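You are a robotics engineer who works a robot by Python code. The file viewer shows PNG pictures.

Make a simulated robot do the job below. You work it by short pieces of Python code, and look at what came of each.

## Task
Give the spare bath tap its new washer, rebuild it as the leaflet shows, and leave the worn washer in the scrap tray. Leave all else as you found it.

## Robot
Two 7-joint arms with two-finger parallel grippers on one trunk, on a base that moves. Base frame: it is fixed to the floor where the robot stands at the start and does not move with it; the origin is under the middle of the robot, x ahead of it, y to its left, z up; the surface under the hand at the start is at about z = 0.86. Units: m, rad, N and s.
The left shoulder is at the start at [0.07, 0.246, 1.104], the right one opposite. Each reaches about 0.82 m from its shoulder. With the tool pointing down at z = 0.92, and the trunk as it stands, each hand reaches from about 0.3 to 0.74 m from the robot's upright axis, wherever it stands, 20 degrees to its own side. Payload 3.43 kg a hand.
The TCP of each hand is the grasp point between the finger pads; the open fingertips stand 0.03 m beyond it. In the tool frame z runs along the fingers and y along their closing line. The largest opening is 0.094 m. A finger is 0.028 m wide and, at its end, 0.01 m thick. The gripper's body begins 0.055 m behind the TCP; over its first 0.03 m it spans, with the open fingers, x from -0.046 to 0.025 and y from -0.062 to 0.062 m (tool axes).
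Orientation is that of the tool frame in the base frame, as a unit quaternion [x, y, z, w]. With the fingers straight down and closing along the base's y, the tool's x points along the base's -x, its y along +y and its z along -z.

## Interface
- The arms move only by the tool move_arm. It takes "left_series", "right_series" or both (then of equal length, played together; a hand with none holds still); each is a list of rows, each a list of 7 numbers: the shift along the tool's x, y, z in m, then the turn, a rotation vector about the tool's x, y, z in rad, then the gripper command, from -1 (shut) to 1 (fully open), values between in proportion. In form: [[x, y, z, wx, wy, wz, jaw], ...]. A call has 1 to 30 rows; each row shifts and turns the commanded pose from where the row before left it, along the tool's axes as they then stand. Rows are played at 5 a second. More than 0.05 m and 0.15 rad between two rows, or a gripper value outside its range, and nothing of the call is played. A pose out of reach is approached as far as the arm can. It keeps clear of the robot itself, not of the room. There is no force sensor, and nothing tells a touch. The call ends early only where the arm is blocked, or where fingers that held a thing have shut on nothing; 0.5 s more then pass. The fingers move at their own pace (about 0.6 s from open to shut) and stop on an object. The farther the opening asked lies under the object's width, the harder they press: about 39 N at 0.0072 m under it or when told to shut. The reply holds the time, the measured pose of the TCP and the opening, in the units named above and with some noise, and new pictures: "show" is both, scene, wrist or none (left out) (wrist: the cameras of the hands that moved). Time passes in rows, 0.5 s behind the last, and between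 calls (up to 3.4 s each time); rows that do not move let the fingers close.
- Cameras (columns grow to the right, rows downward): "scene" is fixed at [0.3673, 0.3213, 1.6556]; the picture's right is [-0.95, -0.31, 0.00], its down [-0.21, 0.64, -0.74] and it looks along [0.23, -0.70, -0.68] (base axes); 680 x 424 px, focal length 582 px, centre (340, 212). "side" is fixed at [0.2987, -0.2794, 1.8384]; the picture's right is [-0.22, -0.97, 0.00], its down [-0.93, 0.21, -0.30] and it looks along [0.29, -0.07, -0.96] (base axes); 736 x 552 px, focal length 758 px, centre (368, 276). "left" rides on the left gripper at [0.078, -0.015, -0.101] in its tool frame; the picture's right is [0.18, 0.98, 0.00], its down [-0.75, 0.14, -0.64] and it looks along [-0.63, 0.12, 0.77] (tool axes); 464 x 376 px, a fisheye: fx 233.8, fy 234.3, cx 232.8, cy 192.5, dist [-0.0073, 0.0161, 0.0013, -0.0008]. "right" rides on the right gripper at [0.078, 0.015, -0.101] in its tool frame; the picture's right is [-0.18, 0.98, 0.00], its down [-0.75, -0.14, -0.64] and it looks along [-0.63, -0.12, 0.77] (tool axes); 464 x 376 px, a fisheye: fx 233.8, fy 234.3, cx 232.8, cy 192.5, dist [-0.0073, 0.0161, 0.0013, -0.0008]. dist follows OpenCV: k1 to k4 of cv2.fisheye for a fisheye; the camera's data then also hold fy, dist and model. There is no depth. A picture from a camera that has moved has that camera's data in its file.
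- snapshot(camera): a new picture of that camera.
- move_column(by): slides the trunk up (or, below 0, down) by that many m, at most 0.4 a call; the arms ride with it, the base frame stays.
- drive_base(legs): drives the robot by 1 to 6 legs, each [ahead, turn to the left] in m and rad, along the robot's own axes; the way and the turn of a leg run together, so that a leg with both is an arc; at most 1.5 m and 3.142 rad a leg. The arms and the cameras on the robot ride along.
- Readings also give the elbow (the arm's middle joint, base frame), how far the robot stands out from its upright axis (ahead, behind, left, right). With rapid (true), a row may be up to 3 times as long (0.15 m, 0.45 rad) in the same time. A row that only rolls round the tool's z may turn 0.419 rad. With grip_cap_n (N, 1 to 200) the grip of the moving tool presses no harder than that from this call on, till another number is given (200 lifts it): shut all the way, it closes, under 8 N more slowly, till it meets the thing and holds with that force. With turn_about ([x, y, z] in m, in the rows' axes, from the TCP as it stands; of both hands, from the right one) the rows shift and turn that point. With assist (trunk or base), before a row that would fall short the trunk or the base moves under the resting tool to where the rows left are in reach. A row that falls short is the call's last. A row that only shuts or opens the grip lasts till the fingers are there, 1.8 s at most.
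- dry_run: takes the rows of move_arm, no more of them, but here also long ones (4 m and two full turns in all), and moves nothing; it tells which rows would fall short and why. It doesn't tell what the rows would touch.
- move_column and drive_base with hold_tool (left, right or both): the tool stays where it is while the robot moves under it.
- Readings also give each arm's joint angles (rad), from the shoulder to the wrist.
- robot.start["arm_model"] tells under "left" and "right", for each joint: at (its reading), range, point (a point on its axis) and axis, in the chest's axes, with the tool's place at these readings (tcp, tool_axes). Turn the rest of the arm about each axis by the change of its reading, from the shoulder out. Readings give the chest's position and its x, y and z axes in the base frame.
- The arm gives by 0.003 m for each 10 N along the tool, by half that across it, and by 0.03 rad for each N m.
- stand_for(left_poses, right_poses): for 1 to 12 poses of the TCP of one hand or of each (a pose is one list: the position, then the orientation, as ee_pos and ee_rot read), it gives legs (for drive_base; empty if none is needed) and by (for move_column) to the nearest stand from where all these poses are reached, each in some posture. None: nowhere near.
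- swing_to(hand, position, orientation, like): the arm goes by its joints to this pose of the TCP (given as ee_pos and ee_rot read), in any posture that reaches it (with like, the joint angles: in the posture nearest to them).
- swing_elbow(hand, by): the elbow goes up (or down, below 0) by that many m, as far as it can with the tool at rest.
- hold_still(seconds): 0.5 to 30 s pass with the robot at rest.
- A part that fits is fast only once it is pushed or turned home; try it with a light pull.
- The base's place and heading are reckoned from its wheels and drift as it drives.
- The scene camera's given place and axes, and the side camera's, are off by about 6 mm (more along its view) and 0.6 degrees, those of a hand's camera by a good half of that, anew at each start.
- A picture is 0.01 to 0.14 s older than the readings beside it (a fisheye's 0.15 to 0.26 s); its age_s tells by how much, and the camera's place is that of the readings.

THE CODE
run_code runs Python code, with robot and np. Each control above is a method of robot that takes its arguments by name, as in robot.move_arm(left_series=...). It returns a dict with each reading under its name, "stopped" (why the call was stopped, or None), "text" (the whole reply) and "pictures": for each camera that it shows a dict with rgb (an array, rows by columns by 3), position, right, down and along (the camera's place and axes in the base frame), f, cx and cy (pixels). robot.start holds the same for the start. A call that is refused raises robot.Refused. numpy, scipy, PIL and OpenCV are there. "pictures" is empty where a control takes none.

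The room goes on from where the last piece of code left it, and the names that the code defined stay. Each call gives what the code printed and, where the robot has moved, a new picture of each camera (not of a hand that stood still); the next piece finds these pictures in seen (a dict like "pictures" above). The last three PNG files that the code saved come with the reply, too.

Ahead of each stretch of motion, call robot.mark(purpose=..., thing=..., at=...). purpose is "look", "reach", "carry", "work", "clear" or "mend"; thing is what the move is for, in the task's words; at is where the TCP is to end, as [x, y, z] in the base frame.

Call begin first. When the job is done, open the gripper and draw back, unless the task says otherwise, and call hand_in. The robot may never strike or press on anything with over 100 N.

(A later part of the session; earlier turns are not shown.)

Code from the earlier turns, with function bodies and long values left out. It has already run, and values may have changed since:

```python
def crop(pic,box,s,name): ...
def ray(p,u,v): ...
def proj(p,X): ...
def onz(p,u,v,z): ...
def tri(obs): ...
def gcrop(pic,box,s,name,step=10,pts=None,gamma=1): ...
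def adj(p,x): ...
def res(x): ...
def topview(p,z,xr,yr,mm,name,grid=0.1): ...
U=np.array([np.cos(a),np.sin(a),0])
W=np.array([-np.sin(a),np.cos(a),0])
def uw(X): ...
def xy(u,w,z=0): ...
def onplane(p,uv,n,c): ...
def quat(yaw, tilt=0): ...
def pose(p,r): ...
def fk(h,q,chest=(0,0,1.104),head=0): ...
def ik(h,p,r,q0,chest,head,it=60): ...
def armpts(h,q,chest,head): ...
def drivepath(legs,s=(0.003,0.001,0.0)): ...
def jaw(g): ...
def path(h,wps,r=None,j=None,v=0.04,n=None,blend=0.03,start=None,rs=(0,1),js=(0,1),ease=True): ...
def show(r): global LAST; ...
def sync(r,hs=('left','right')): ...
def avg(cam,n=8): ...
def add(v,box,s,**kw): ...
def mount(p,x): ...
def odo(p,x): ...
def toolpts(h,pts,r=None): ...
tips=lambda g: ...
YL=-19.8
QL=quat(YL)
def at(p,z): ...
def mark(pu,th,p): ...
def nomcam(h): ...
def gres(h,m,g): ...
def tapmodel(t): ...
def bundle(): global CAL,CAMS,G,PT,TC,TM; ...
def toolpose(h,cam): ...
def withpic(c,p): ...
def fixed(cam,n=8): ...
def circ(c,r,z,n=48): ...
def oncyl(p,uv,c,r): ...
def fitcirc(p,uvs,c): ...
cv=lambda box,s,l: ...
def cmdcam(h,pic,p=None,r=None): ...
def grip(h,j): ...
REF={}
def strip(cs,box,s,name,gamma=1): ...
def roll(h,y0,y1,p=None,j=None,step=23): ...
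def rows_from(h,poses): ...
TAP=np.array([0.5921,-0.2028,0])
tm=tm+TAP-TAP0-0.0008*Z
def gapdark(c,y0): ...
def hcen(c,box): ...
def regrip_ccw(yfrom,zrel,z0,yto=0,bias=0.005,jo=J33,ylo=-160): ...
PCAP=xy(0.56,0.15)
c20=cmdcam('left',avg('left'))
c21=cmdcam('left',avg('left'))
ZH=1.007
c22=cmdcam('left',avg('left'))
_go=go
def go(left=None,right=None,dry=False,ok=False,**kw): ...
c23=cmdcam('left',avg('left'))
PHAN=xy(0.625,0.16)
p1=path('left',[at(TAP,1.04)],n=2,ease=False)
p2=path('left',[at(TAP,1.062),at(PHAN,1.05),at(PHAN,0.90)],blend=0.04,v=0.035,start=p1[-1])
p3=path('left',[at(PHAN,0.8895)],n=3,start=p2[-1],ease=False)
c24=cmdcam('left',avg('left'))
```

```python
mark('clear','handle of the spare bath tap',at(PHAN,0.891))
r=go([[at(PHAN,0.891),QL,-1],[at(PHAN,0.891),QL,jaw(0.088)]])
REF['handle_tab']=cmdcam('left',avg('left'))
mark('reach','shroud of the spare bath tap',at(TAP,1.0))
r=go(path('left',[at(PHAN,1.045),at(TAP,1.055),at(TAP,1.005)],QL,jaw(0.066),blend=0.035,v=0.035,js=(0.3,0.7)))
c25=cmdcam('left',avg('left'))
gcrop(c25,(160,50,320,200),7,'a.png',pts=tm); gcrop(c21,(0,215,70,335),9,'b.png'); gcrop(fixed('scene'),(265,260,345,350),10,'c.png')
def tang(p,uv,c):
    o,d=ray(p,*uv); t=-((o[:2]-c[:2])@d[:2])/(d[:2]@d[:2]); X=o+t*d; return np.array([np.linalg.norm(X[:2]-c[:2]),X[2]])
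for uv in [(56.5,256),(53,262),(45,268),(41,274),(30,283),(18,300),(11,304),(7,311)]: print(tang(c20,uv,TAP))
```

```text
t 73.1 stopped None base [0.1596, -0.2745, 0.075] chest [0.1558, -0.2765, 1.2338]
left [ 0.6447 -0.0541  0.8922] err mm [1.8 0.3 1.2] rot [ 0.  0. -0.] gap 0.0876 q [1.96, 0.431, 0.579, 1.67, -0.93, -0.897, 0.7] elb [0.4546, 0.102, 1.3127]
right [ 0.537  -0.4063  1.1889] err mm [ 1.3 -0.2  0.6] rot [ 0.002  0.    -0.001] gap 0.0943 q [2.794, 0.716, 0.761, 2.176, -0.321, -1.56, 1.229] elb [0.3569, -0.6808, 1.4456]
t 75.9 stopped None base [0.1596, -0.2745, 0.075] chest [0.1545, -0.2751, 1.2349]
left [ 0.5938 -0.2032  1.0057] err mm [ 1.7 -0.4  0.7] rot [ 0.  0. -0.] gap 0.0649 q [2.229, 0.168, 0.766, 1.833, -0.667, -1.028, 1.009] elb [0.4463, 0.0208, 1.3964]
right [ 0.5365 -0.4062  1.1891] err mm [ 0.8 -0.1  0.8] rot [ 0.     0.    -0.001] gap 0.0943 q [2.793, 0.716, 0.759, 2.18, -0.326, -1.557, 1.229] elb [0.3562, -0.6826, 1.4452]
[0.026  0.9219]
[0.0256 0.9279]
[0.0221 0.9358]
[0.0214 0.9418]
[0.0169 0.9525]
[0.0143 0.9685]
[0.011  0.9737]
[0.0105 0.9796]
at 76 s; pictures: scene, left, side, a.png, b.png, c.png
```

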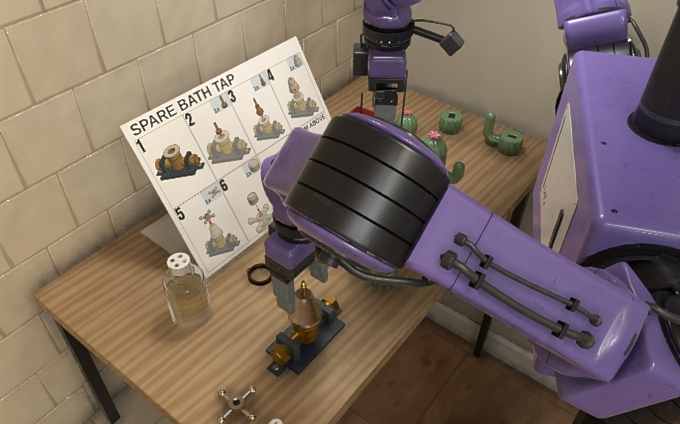

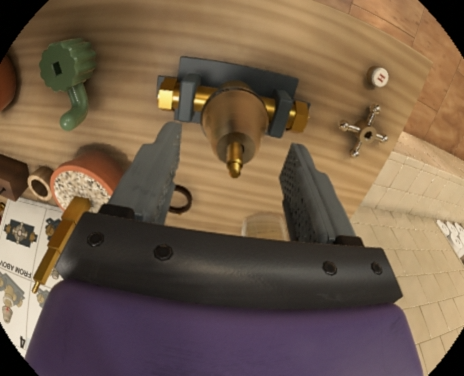

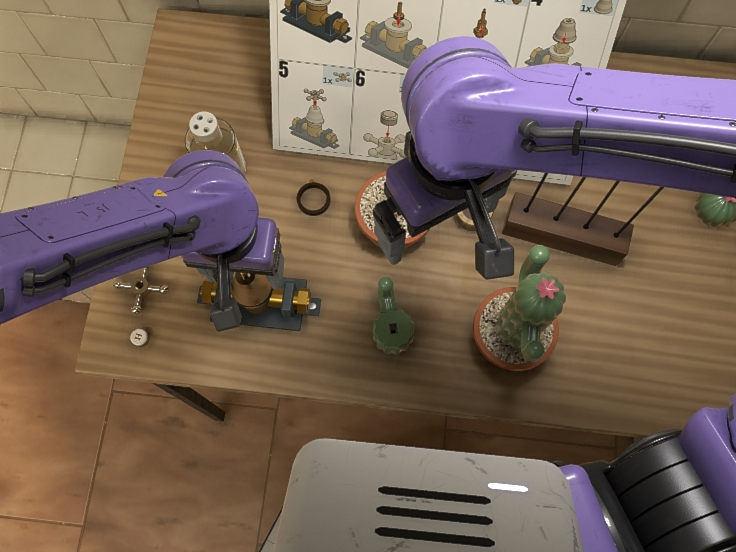

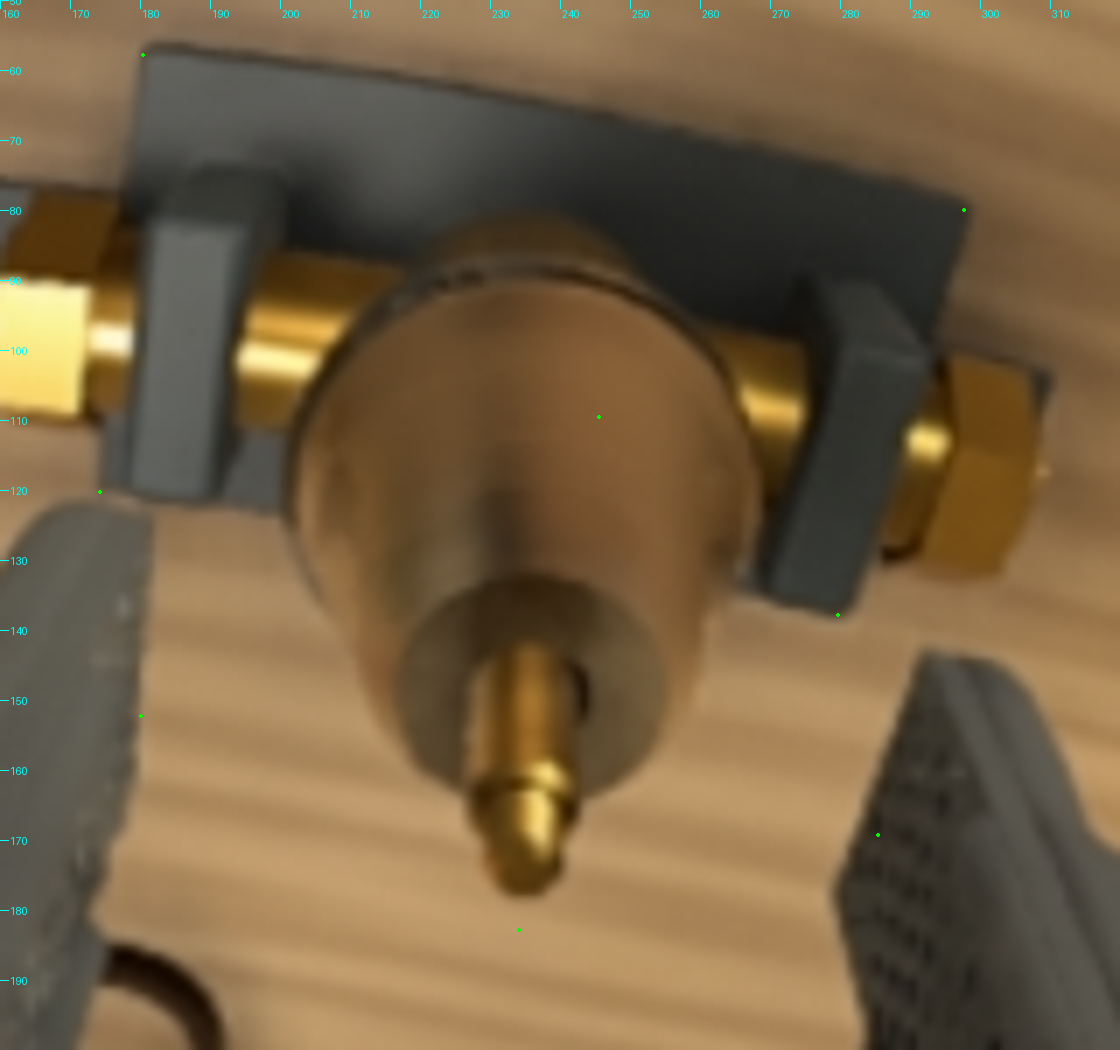

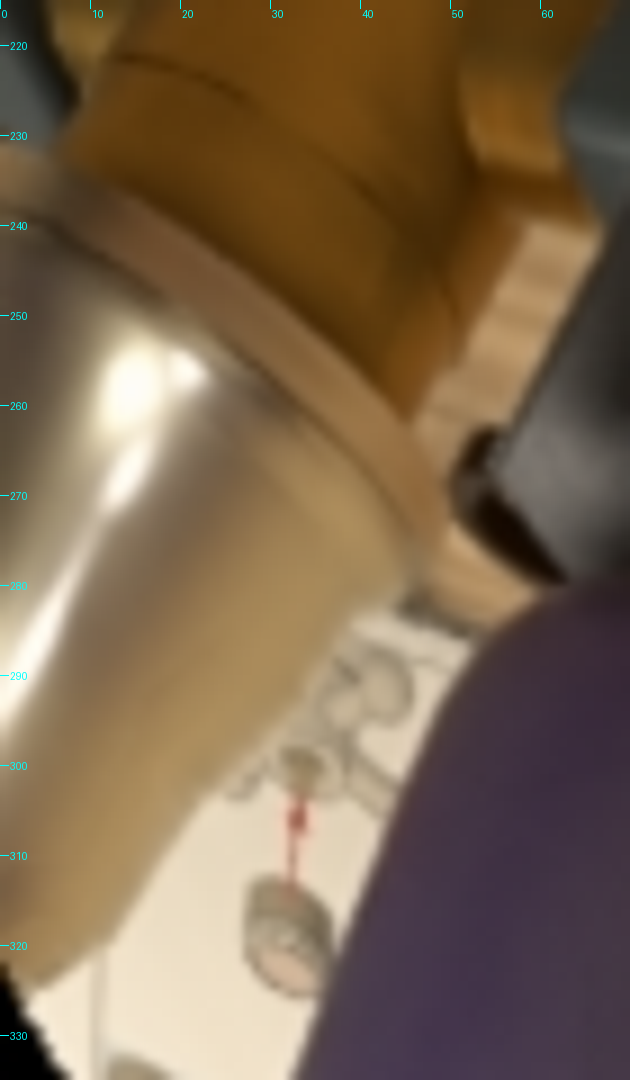

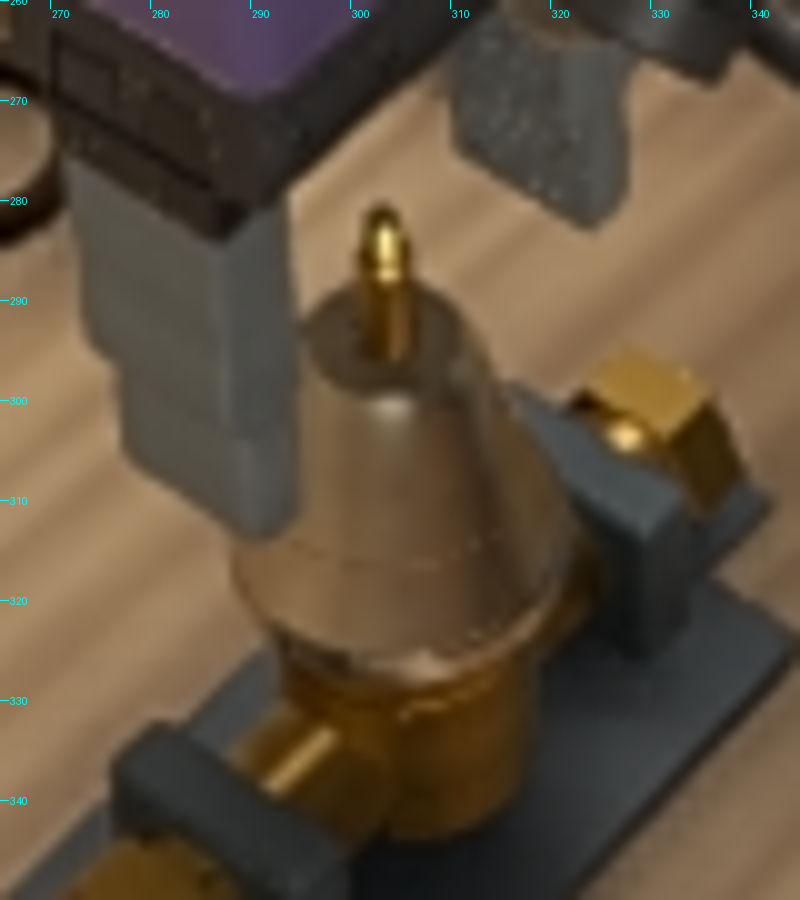

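```python
ZS=0.9865
mark('reach','shroud of the spare bath tap',at(TAP,ZS))
ps=path('left',[at(TAP,ZS)],QL,jaw(0.046),n=3)
r=go(ps+[[at(TAP,ZS),QL,jaw(0.046)],[at(TAP,ZS),QL,-1]],grip_cap_n=30)
REF['shroud']=cmdcam('left',avg('left'))
mark('work','shroud of the spare bath tap',at(TAP,ZS+0.005))
r=go(path('left',[at(TAP,ZS+0.005)],n=2,ease=False))
c26=cmdcam('left',avg('left'))
gcrop(REF['shroud'],(160,50,320,220),6,'a.png',pts=tm); gcrop(c26,(160,50,320,220),6,'b.png',pts=tm); gcrop(fixed('scene'),(265,260,345,350),9,'c.png')
```

```text
t 77.5 stopped None base [0.1596, -0.2745, 0.075] chest [0.1546, -0.2753, 1.2349]
left [ 0.5934 -0.2021  0.9872] err mm [1.3 0.7 0.7] rot [0.    0.002 0.002] gap 0.0301 q [2.197, 0.147, 0.744, 1.827, -0.702, -0.981, 1.005] elb [0.4511, 0.0174, 1.3864]
right [ 0.5366 -0.4064  1.189 ] err mm [ 0.9 -0.3  0.7] rot [ 0.002  0.    -0.001] gap 0.0943 q [2.793, 0.716, 0.759, 2.18, -0.326, -1.557, 1.229] elb [0.3562, -0.6826, 1.4452]
t 78.3 stopped None base [0.1596, -0.2745, 0.075] chest [0.1547, -0.2752, 1.2349]
left [ 0.593  -0.2036  0.9925] err mm [ 0.9 -0.8  1. ] rot [0.    0.002 0.002] gap 0.0299 q [2.21, 0.152, 0.749, 1.829, -0.688, -0.991, 1.004] elb [0.4512, 0.0175, 1.3914]
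right [ 0.5367 -0.4064  1.189 ] err mm [ 1.  -0.3  0.7] rot [ 0.002  0.    -0.001] gap 0.0943 q [2.793, 0.716, 0.759, 2.18, -0.326, -1.557, 1.229] elb [0.3562, -0.6826, 1.4452]
at 78 s; pictures: scene, left, side, a.png, b.png, c.png
```

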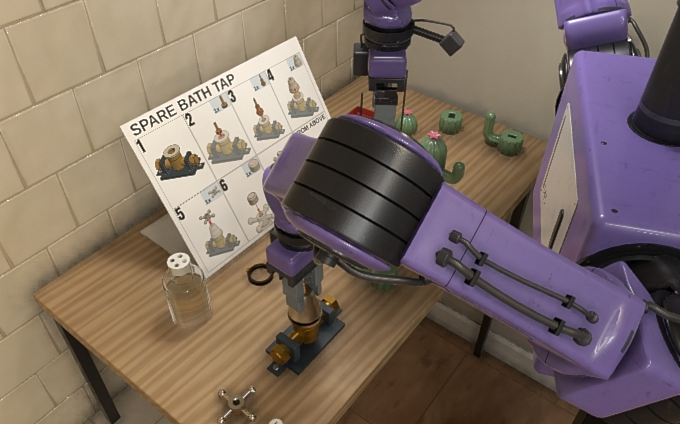

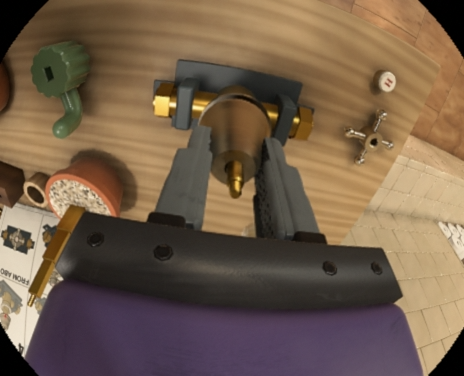

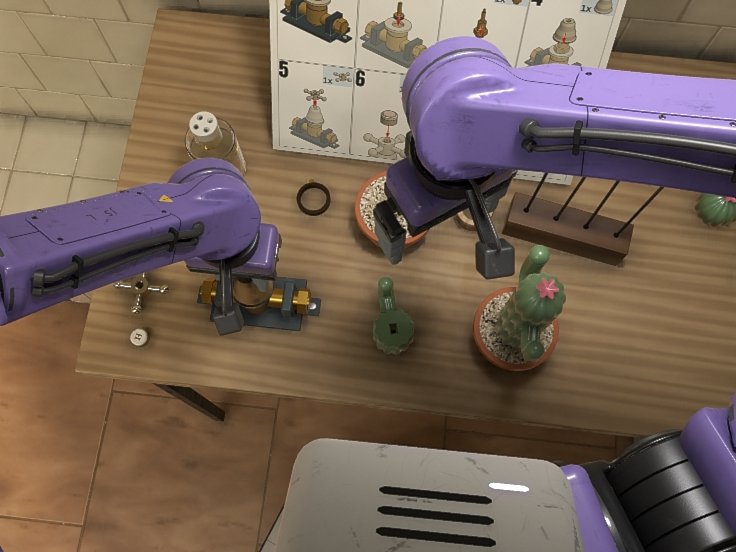

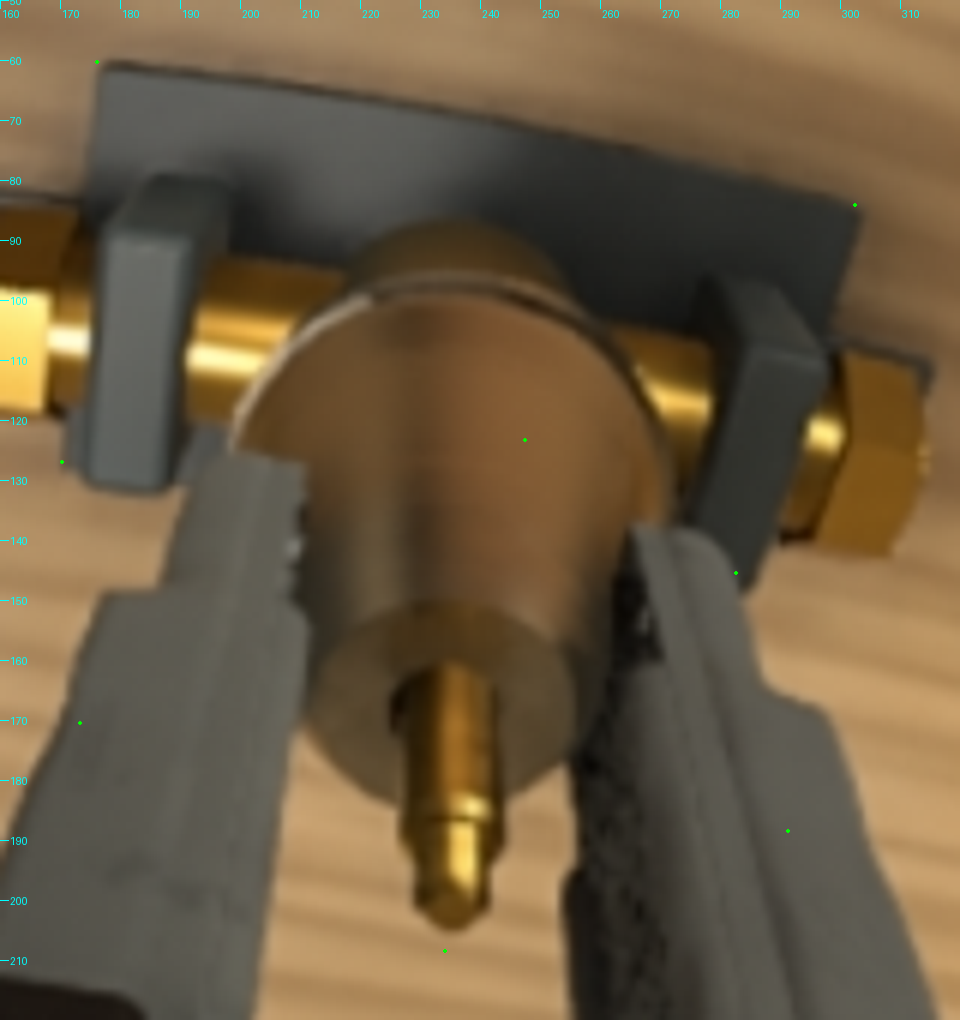

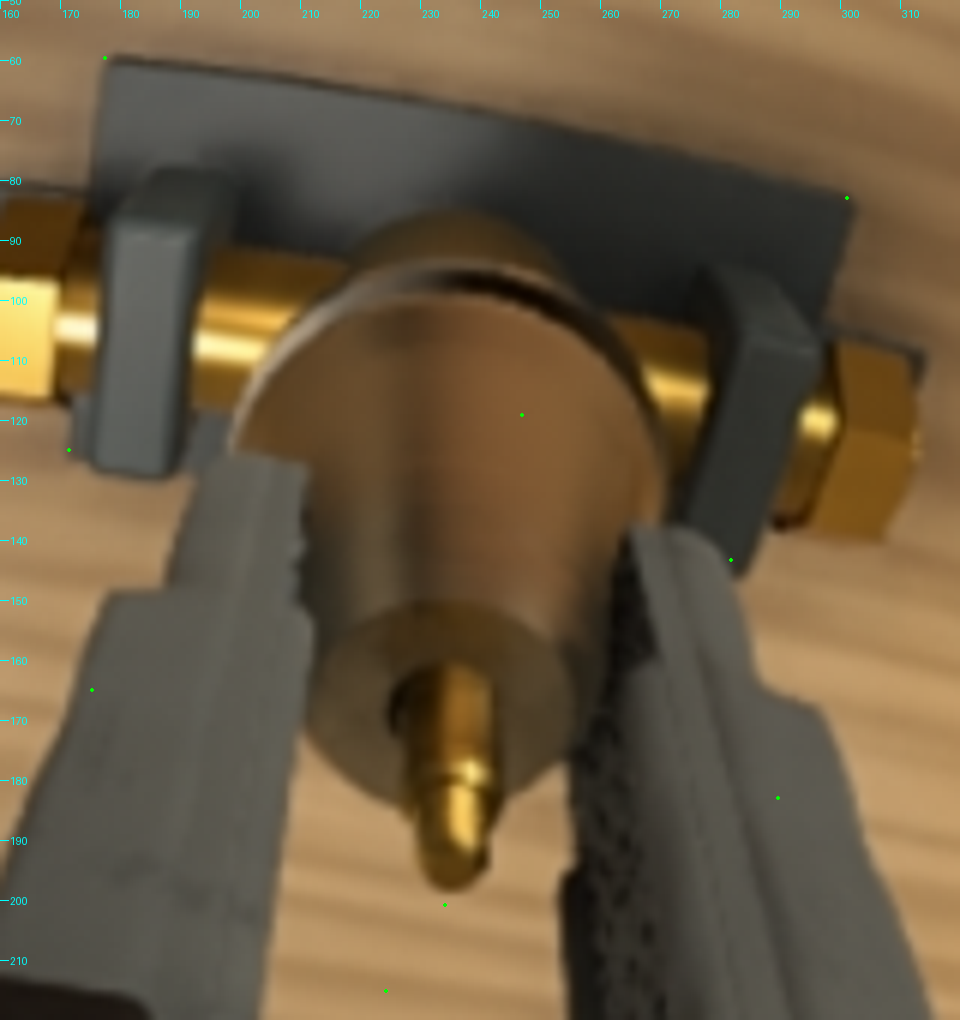

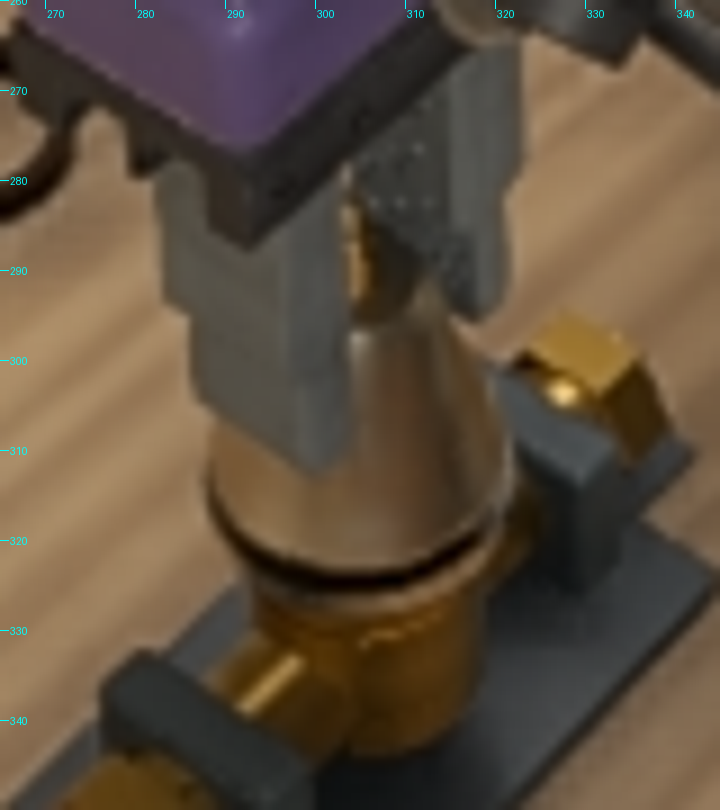

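```python
TAP=TAP+0.0005*W; tm=tm+0.0005*W
PSHR=xy(0.708,0.16)
mark('carry','shroud of the spare bath tap',at(PSHR,0.92))
p1=path('left',[at(TAP,1.065)],n=5,ease=False)
p2=path('left',[at(TAP,1.095),at(PSHR,1.085),at(PSHR,0.932)],blend=0.03,v=0.033,start=p1[-1])
p3=path('left',[at(PSHR,0.92)],n=3,start=p2[-1],ease=False)
r=go(p1+p2+p3)
c27=cmdcam('left',avg('left'))
gcrop(c27,(140,60,330,220),5,'a.png'); gcrop(fixed('scene'),(265,260,345,350),10,'b.png'); S27=fixed('side',16); gcrop(S27,(220,255,285,320),15,'c.png')
```

```text
t 82.9 stopped None base [0.1596, -0.2745, 0.075] chest [0.1554, -0.2756, 1.235]
left [ 0.7218 -0.0816  0.9217] err mm [0.6 0.1 1.7] rot [0.    0.002 0.002] gap 0.0299 q [1.857, 0.291, 0.703, 1.297, -0.691, -1.115, 0.572] elb [0.4778, 0.0628, 1.2922]
right [ 0.5369 -0.4064  1.1889] err mm [ 1.2 -0.3  0.6] rot [ 0.002  0.    -0.001] gap 0.0943 q [2.794, 0.716, 0.761, 2.178, -0.323, -1.56, 1.229] elb [0.3554, -0.681, 1.4439]
at 83 s; pictures: scene, left, side, a.png, b.png, c.png
```

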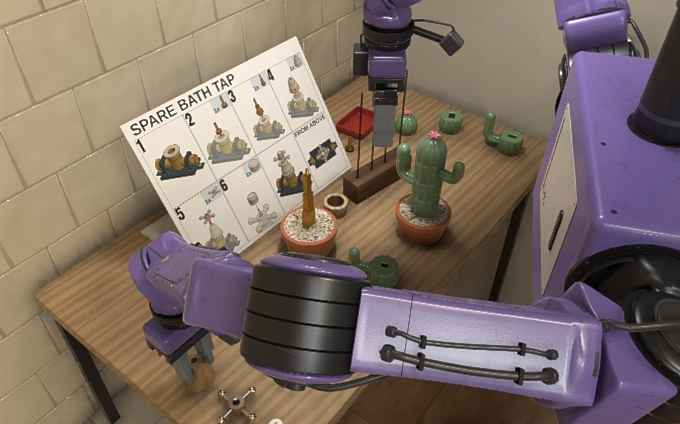

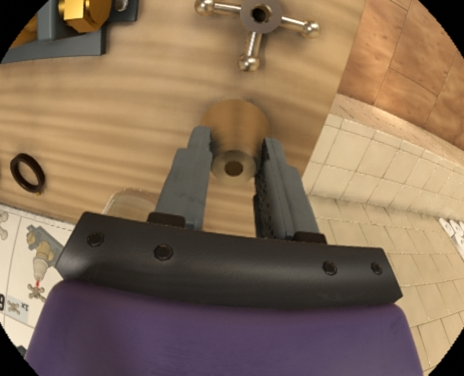

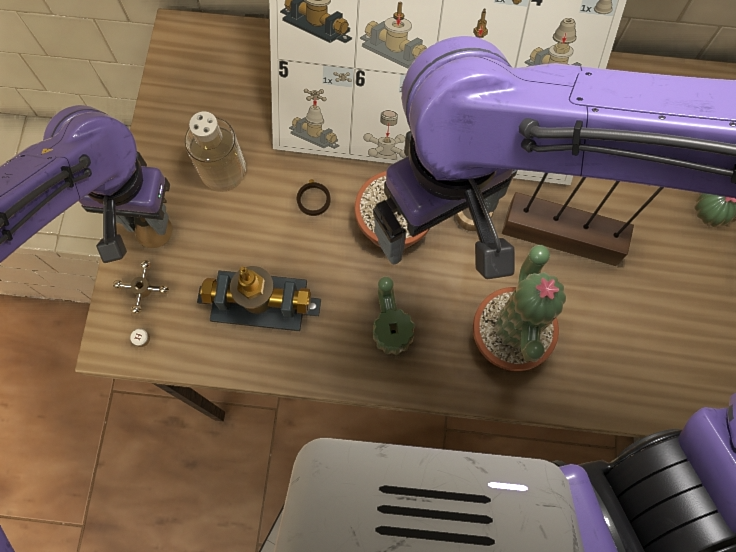

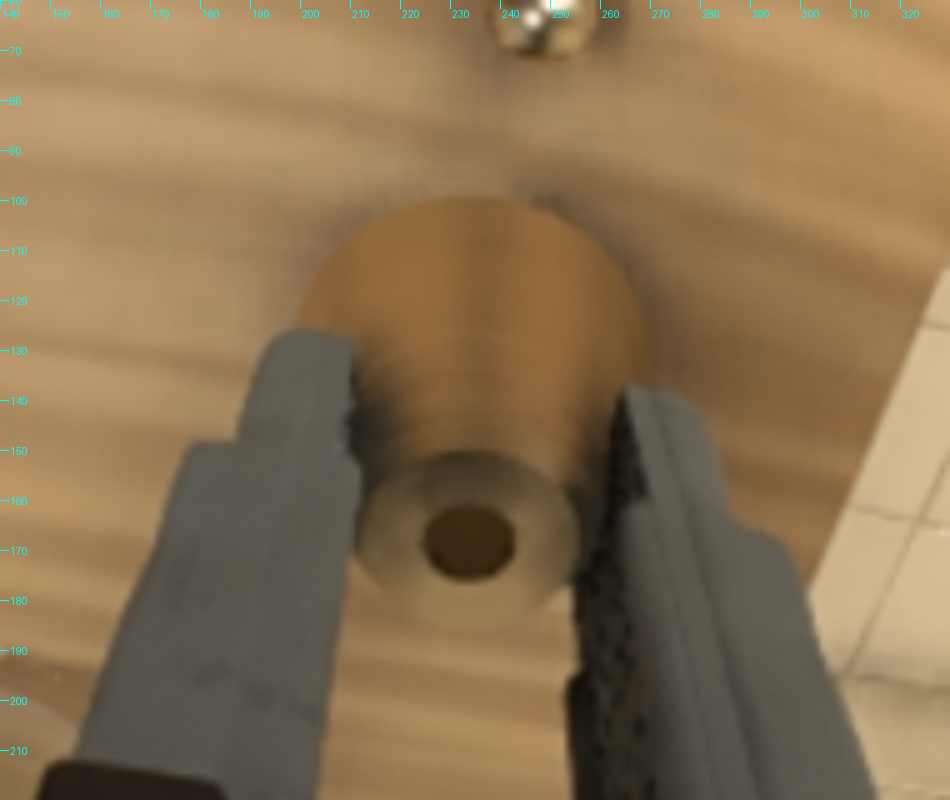

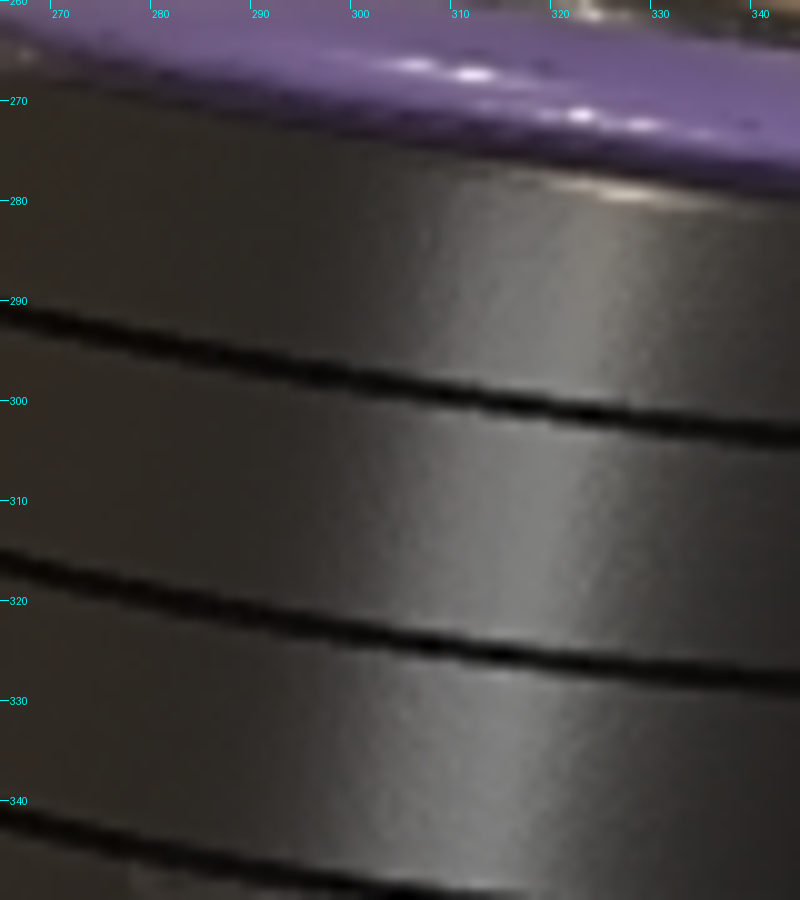

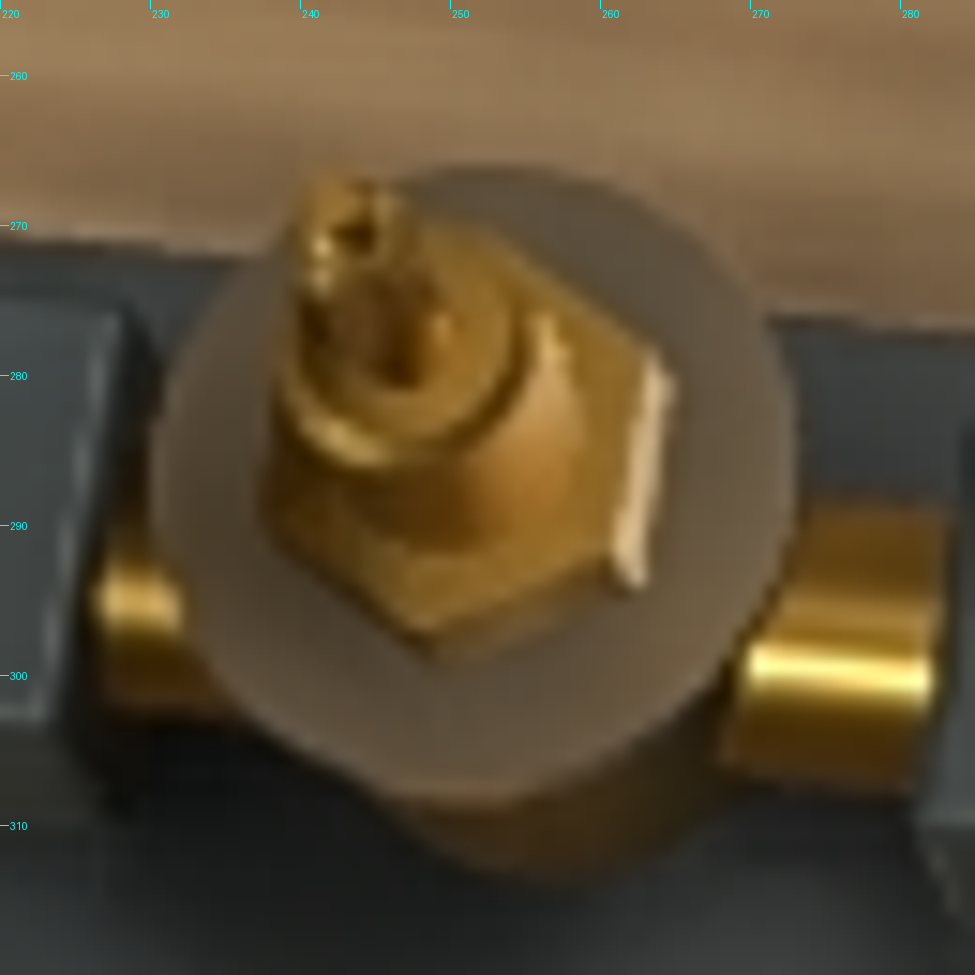

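```python
cS=CAMS['S']
hx=np.array([onz(cS,220+x/15,255+y/15,0.938) for x,y in [(482,225),(648,352),(615,555),(425,632),(262,505)]]); print([ (uw(p-np.r_[TM[:2],0])*1000).round(1) for p in hx])
mark('clear','shroud of the spare bath tap',at(PSHR,0.92))
r=go([[at(PSHR,0.92),QL,jaw(0.046)]])
REF['shroud_tab']=cmdcam('left',avg('left'))
mark('reach','headgear of the spare bath tap',at(TAP,0.985))
p1=path('left',[at(PSHR,0.96)],n=2,ease=False)
p2=path('left',[at(PSHR,1.055),at(TAP,1.058),at(TAP,1.045)],quat(YL-75),blend=0.035,n=9,start=p1[-1],ease=False)
p3=roll('left',-75,-150,at(TAP,1.045),step=20)
p4=path('left',[at(TAP,0.985)],quat(YL-180),n=5,start=p3[-1])
r=go(p1+p2+p3+p4+[p4[-1]])
c28=cmdcam('left',avg('left'))
def hexpts(z,yaw=0,rc=0.0173): 
    t=np.radians(YL+yaw+60*np.arange(6)); return np.c_[TAP[0]+rc*np.cos(t),TAP[1]+rc*np.sin(t),np.full(6,z)]
gcrop(c28,(160,50,320,220),7,'a.png',pts=np.r_[tm[5:],circ(TAP,0.027,0.9255),hexpts(0.938),hexpts(0.926),[at(TAP,1.001)]])
```

```text
[array([ 18. ,   0.3, 938. ]), array([  8.5, -14.9, 938. ]), array([ -9. , -14.7, 938. ]), array([-17.1,  -0.1, 938. ]), array([ -7.7,  14.8, 938. ])]
t 83.6 stopped None base [0.1596, -0.2745, 0.075] chest [0.1553, -0.2756, 1.235]
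left [ 0.7218 -0.0817  0.9216] err mm [0.6 0.  1.6] rot [0.    0.002 0.002] gap 0.046 q [1.855, 0.29, 0.703, 1.297, -0.691, -1.114, 0.572] elb [0.476, 0.06, 1.2907]
right [ 0.5367 -0.4064  1.189 ] err mm [ 1.  -0.3  0.7] rot [ 0.002  0.    -0.001] gap 0.0943 q [2.794, 0.716, 0.761, 2.178, -0.323, -1.56, 1.229] elb [0.3554, -0.681, 1.4439]
t 88.2 stopped None base [0.1596, -0.2745, 0.075] chest [0.1555, -0.2754, 1.2365]
left [ 0.5922 -0.2011  0.9859] err mm [-0.1  1.2  0.9] rot [-0.003  0.007  0.002] gap 0.046 q [1.677, 0.464, 1.292, 1.826, -1.063, -1.58, -1.752] elb [0.4687, 0.1009, 1.2576]
right [ 0.5367 -0.4063  1.189 ] err mm [ 1.  -0.2  0.7] rot [ 0.002  0.    -0.001] gap 0.0943 q [2.793, 0.716, 0.759, 2.18, -0.328, -1.555, 1.229] elb [0.3553, -0.6822, 1.4488]
at 88 s; pictures: scene, left, side, a.png
```

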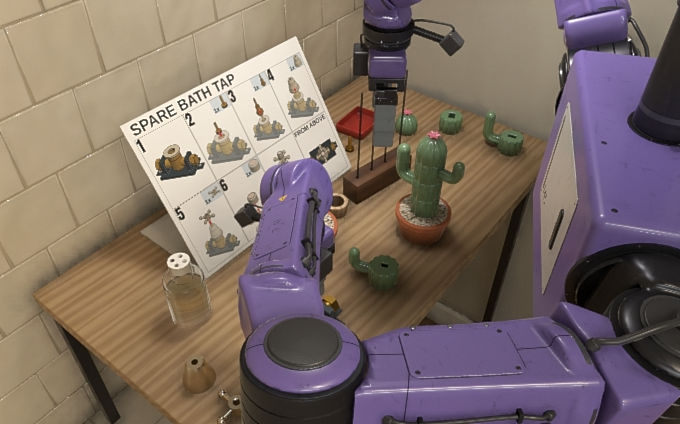

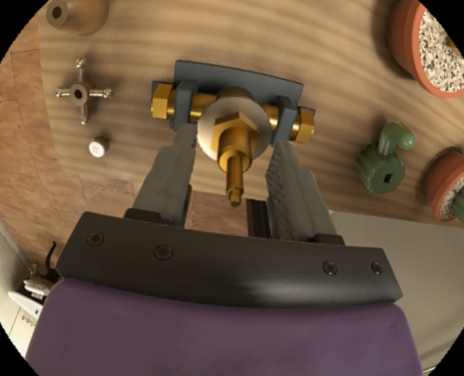

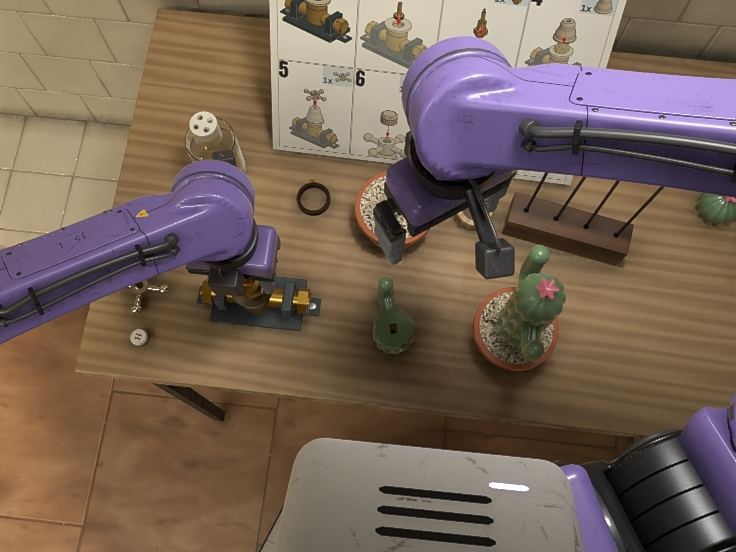

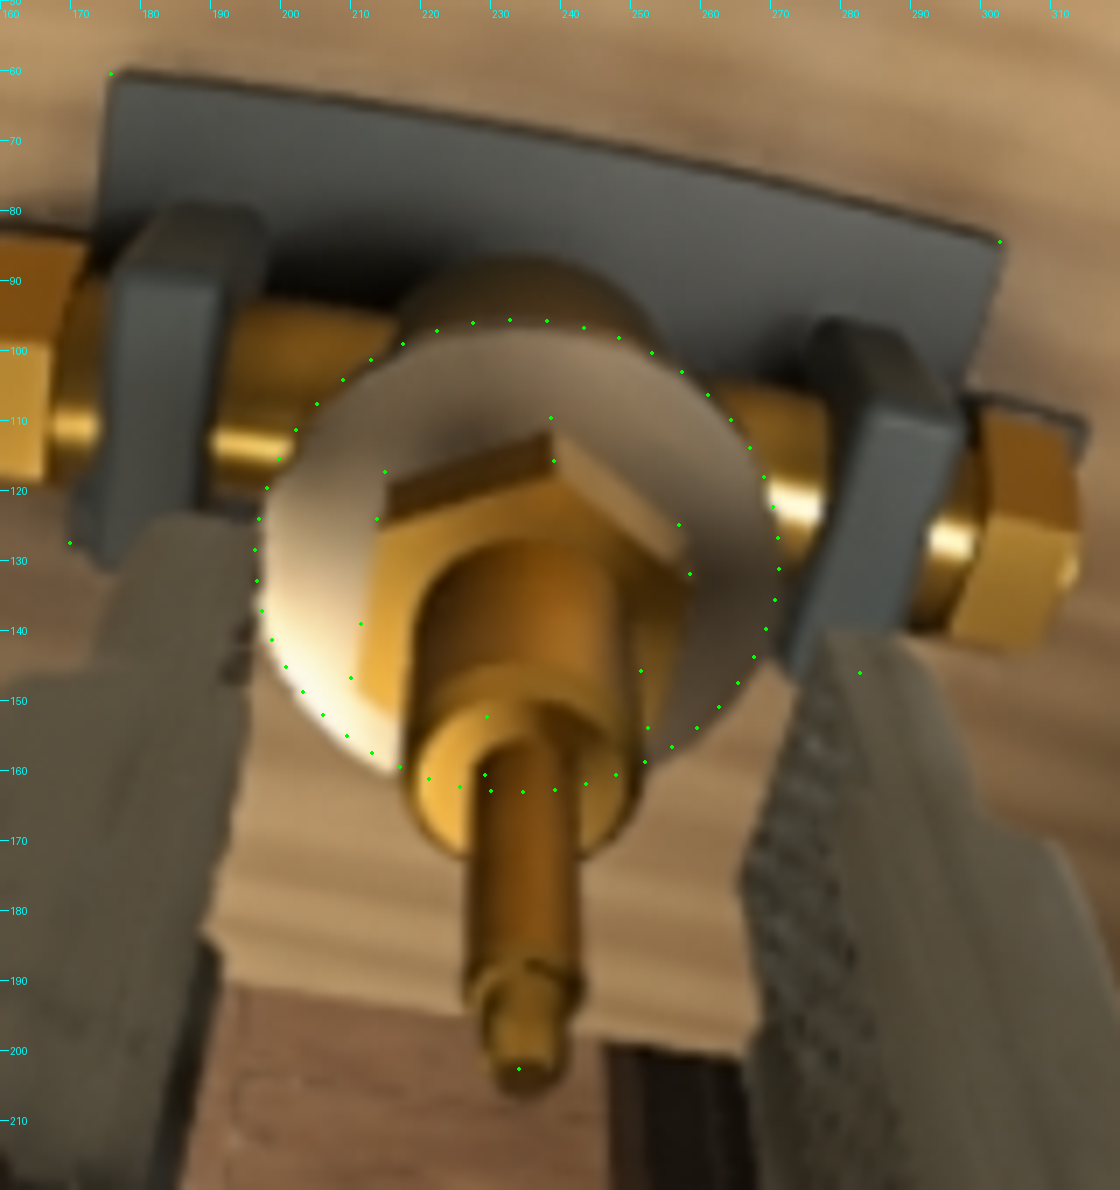

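```python
ZG=0.9595; TAP=TAP-0.0003*U-0.0002*W; tm=tm-0.0003*U-0.0002*W; Q180=quat(YL-180)
mark('reach','headgear of the spare bath tap',at(TAP,ZG))
ps=path('left',[at(TAP,ZG)],Q180,jaw(0.042),n=3)
r=go(ps+[ps[-1],[at(TAP,ZG),Q180,-1]],grip_cap_n=40)
REF['head']=cmdcam('left',avg('left'))
mark('work','headgear of the spare bath tap',at(TAP,ZG+0.004))
r=go(path('left',[at(TAP,ZG+0.004)],n=2,ease=False))
c29=cmdcam('left',avg('left'))
strip([REF['head'],c29],(180,80,290,240),6,'a.png')
```

```text
t 90.1 stopped None base [0.1596, -0.2745, 0.075] chest [0.1554, -0.2759, 1.2364]
left [ 0.5931 -0.2029  0.9601] err mm [ 1.2 -0.5  0.6] rot [-0.003  0.007  0.002] gap 0.0295 q [1.627, 0.45, 1.271, 1.803, -1.126, -1.538, -1.766] elb [0.4727, 0.098, 1.2442]
right [ 0.5366 -0.4067  1.189 ] err mm [ 0.9 -0.6  0.7] rot [ 0.002  0.    -0.001] gap 0.0943 q [2.791, 0.717, 0.761, 2.18, -0.328, -1.557, 1.23] elb [0.3538, -0.6797, 1.4461]
t 90.9 stopped None base [0.1596, -0.2745, 0.075] chest [0.1566, -0.2762, 1.2354]
left [ 0.5931 -0.2029  0.9601] err mm [ 1.2 -0.5 -3.4] rot [-0.001  0.008  0.002] gap 0.0295 q [1.632, 0.452, 1.269, 1.808, -1.126, -1.536, -1.763] elb [0.4727, 0.098, 1.2442]
right [ 0.5364 -0.4075  1.1896] err mm [ 0.7 -1.4  1.3] rot [ 0.002  0.002 -0.001] gap 0.0943 q [2.793, 0.717, 0.761, 2.18, -0.326, -1.559, 1.23] elb [0.3538, -0.6797, 1.4461]
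at 91 s; pictures: scene, left, side, a.png
```

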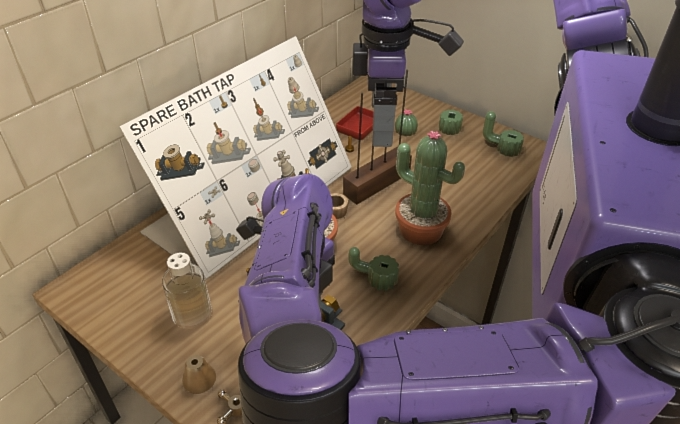

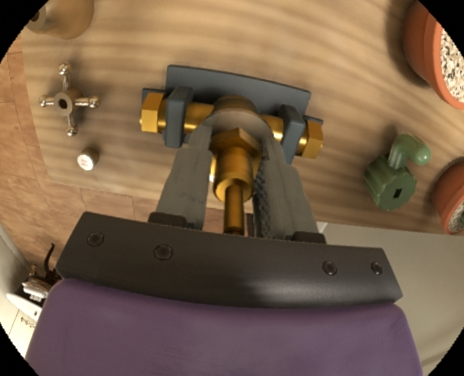

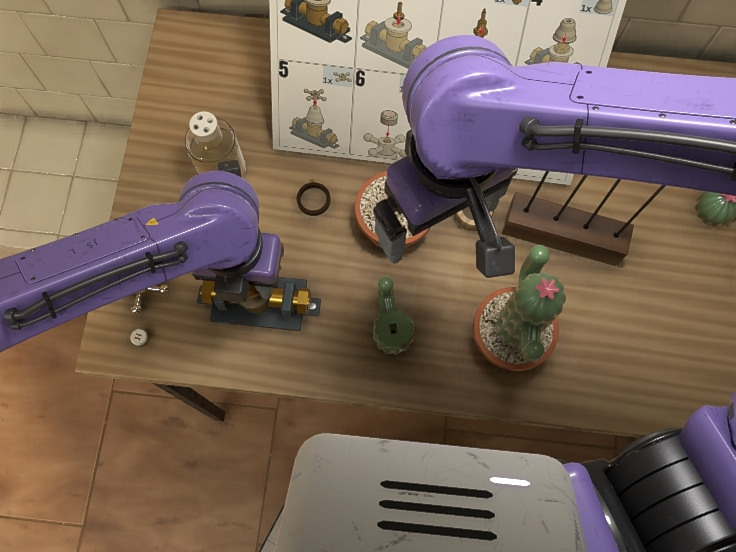

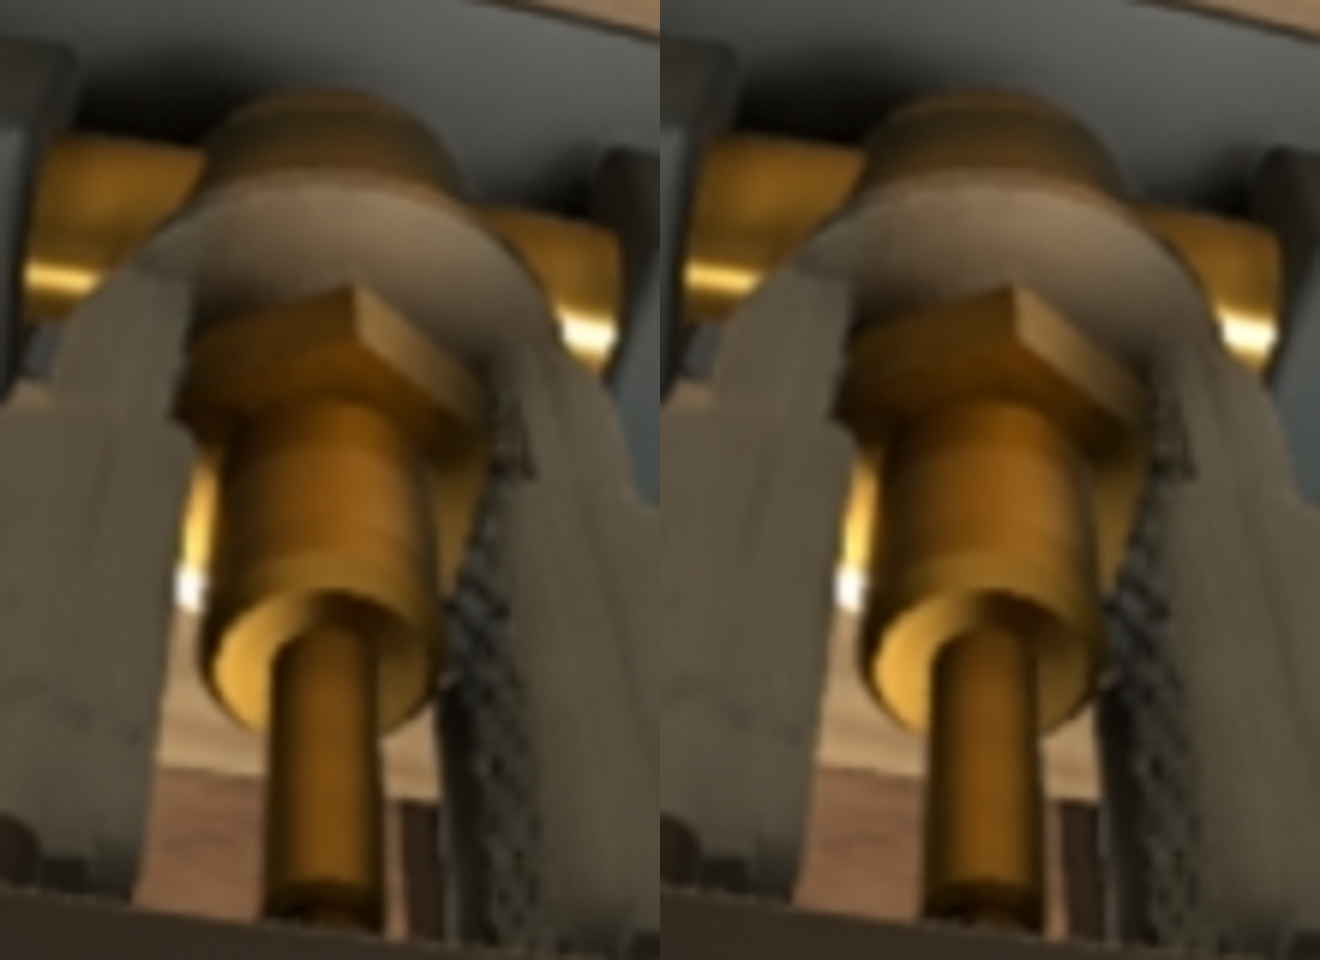

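```python
mark('work','headgear of the spare bath tap',at(TAP,ZG+0.002))
r=go([[at(TAP,ZG+0.001),quat(YL-178),-1]]+roll('left',-178,-140,at(TAP,ZG+0.001),step=8))
c30=cmdcam('left',avg('left'))
strip([REF['head'],c30],(180,80,290,240),6,'a.png')
```

```text
t 92.5 stopped None base [0.1596, -0.2745, 0.075] chest [0.1556, -0.2755, 1.2352]
left [ 0.593  -0.2024  0.9603] err mm [ 1.1  0.  -0.2] rot [-0.004  0.001 -0.003] gap 0.0295 q [1.709, 0.429, 1.187, 1.808, -1.098, -1.449, -1.107] elb [0.4702, 0.0909, 1.2627]
right [ 0.5365 -0.407   1.1893] err mm [ 0.8 -0.9  1. ] rot [ 0.002  0.    -0.001] gap 0.0943 q [2.793, 0.717, 0.761, 2.178, -0.326, -1.559, 1.23] elb [0.3538, -0.6797, 1.4461]
at 93 s; pictures: scene, left, side, a.png
```

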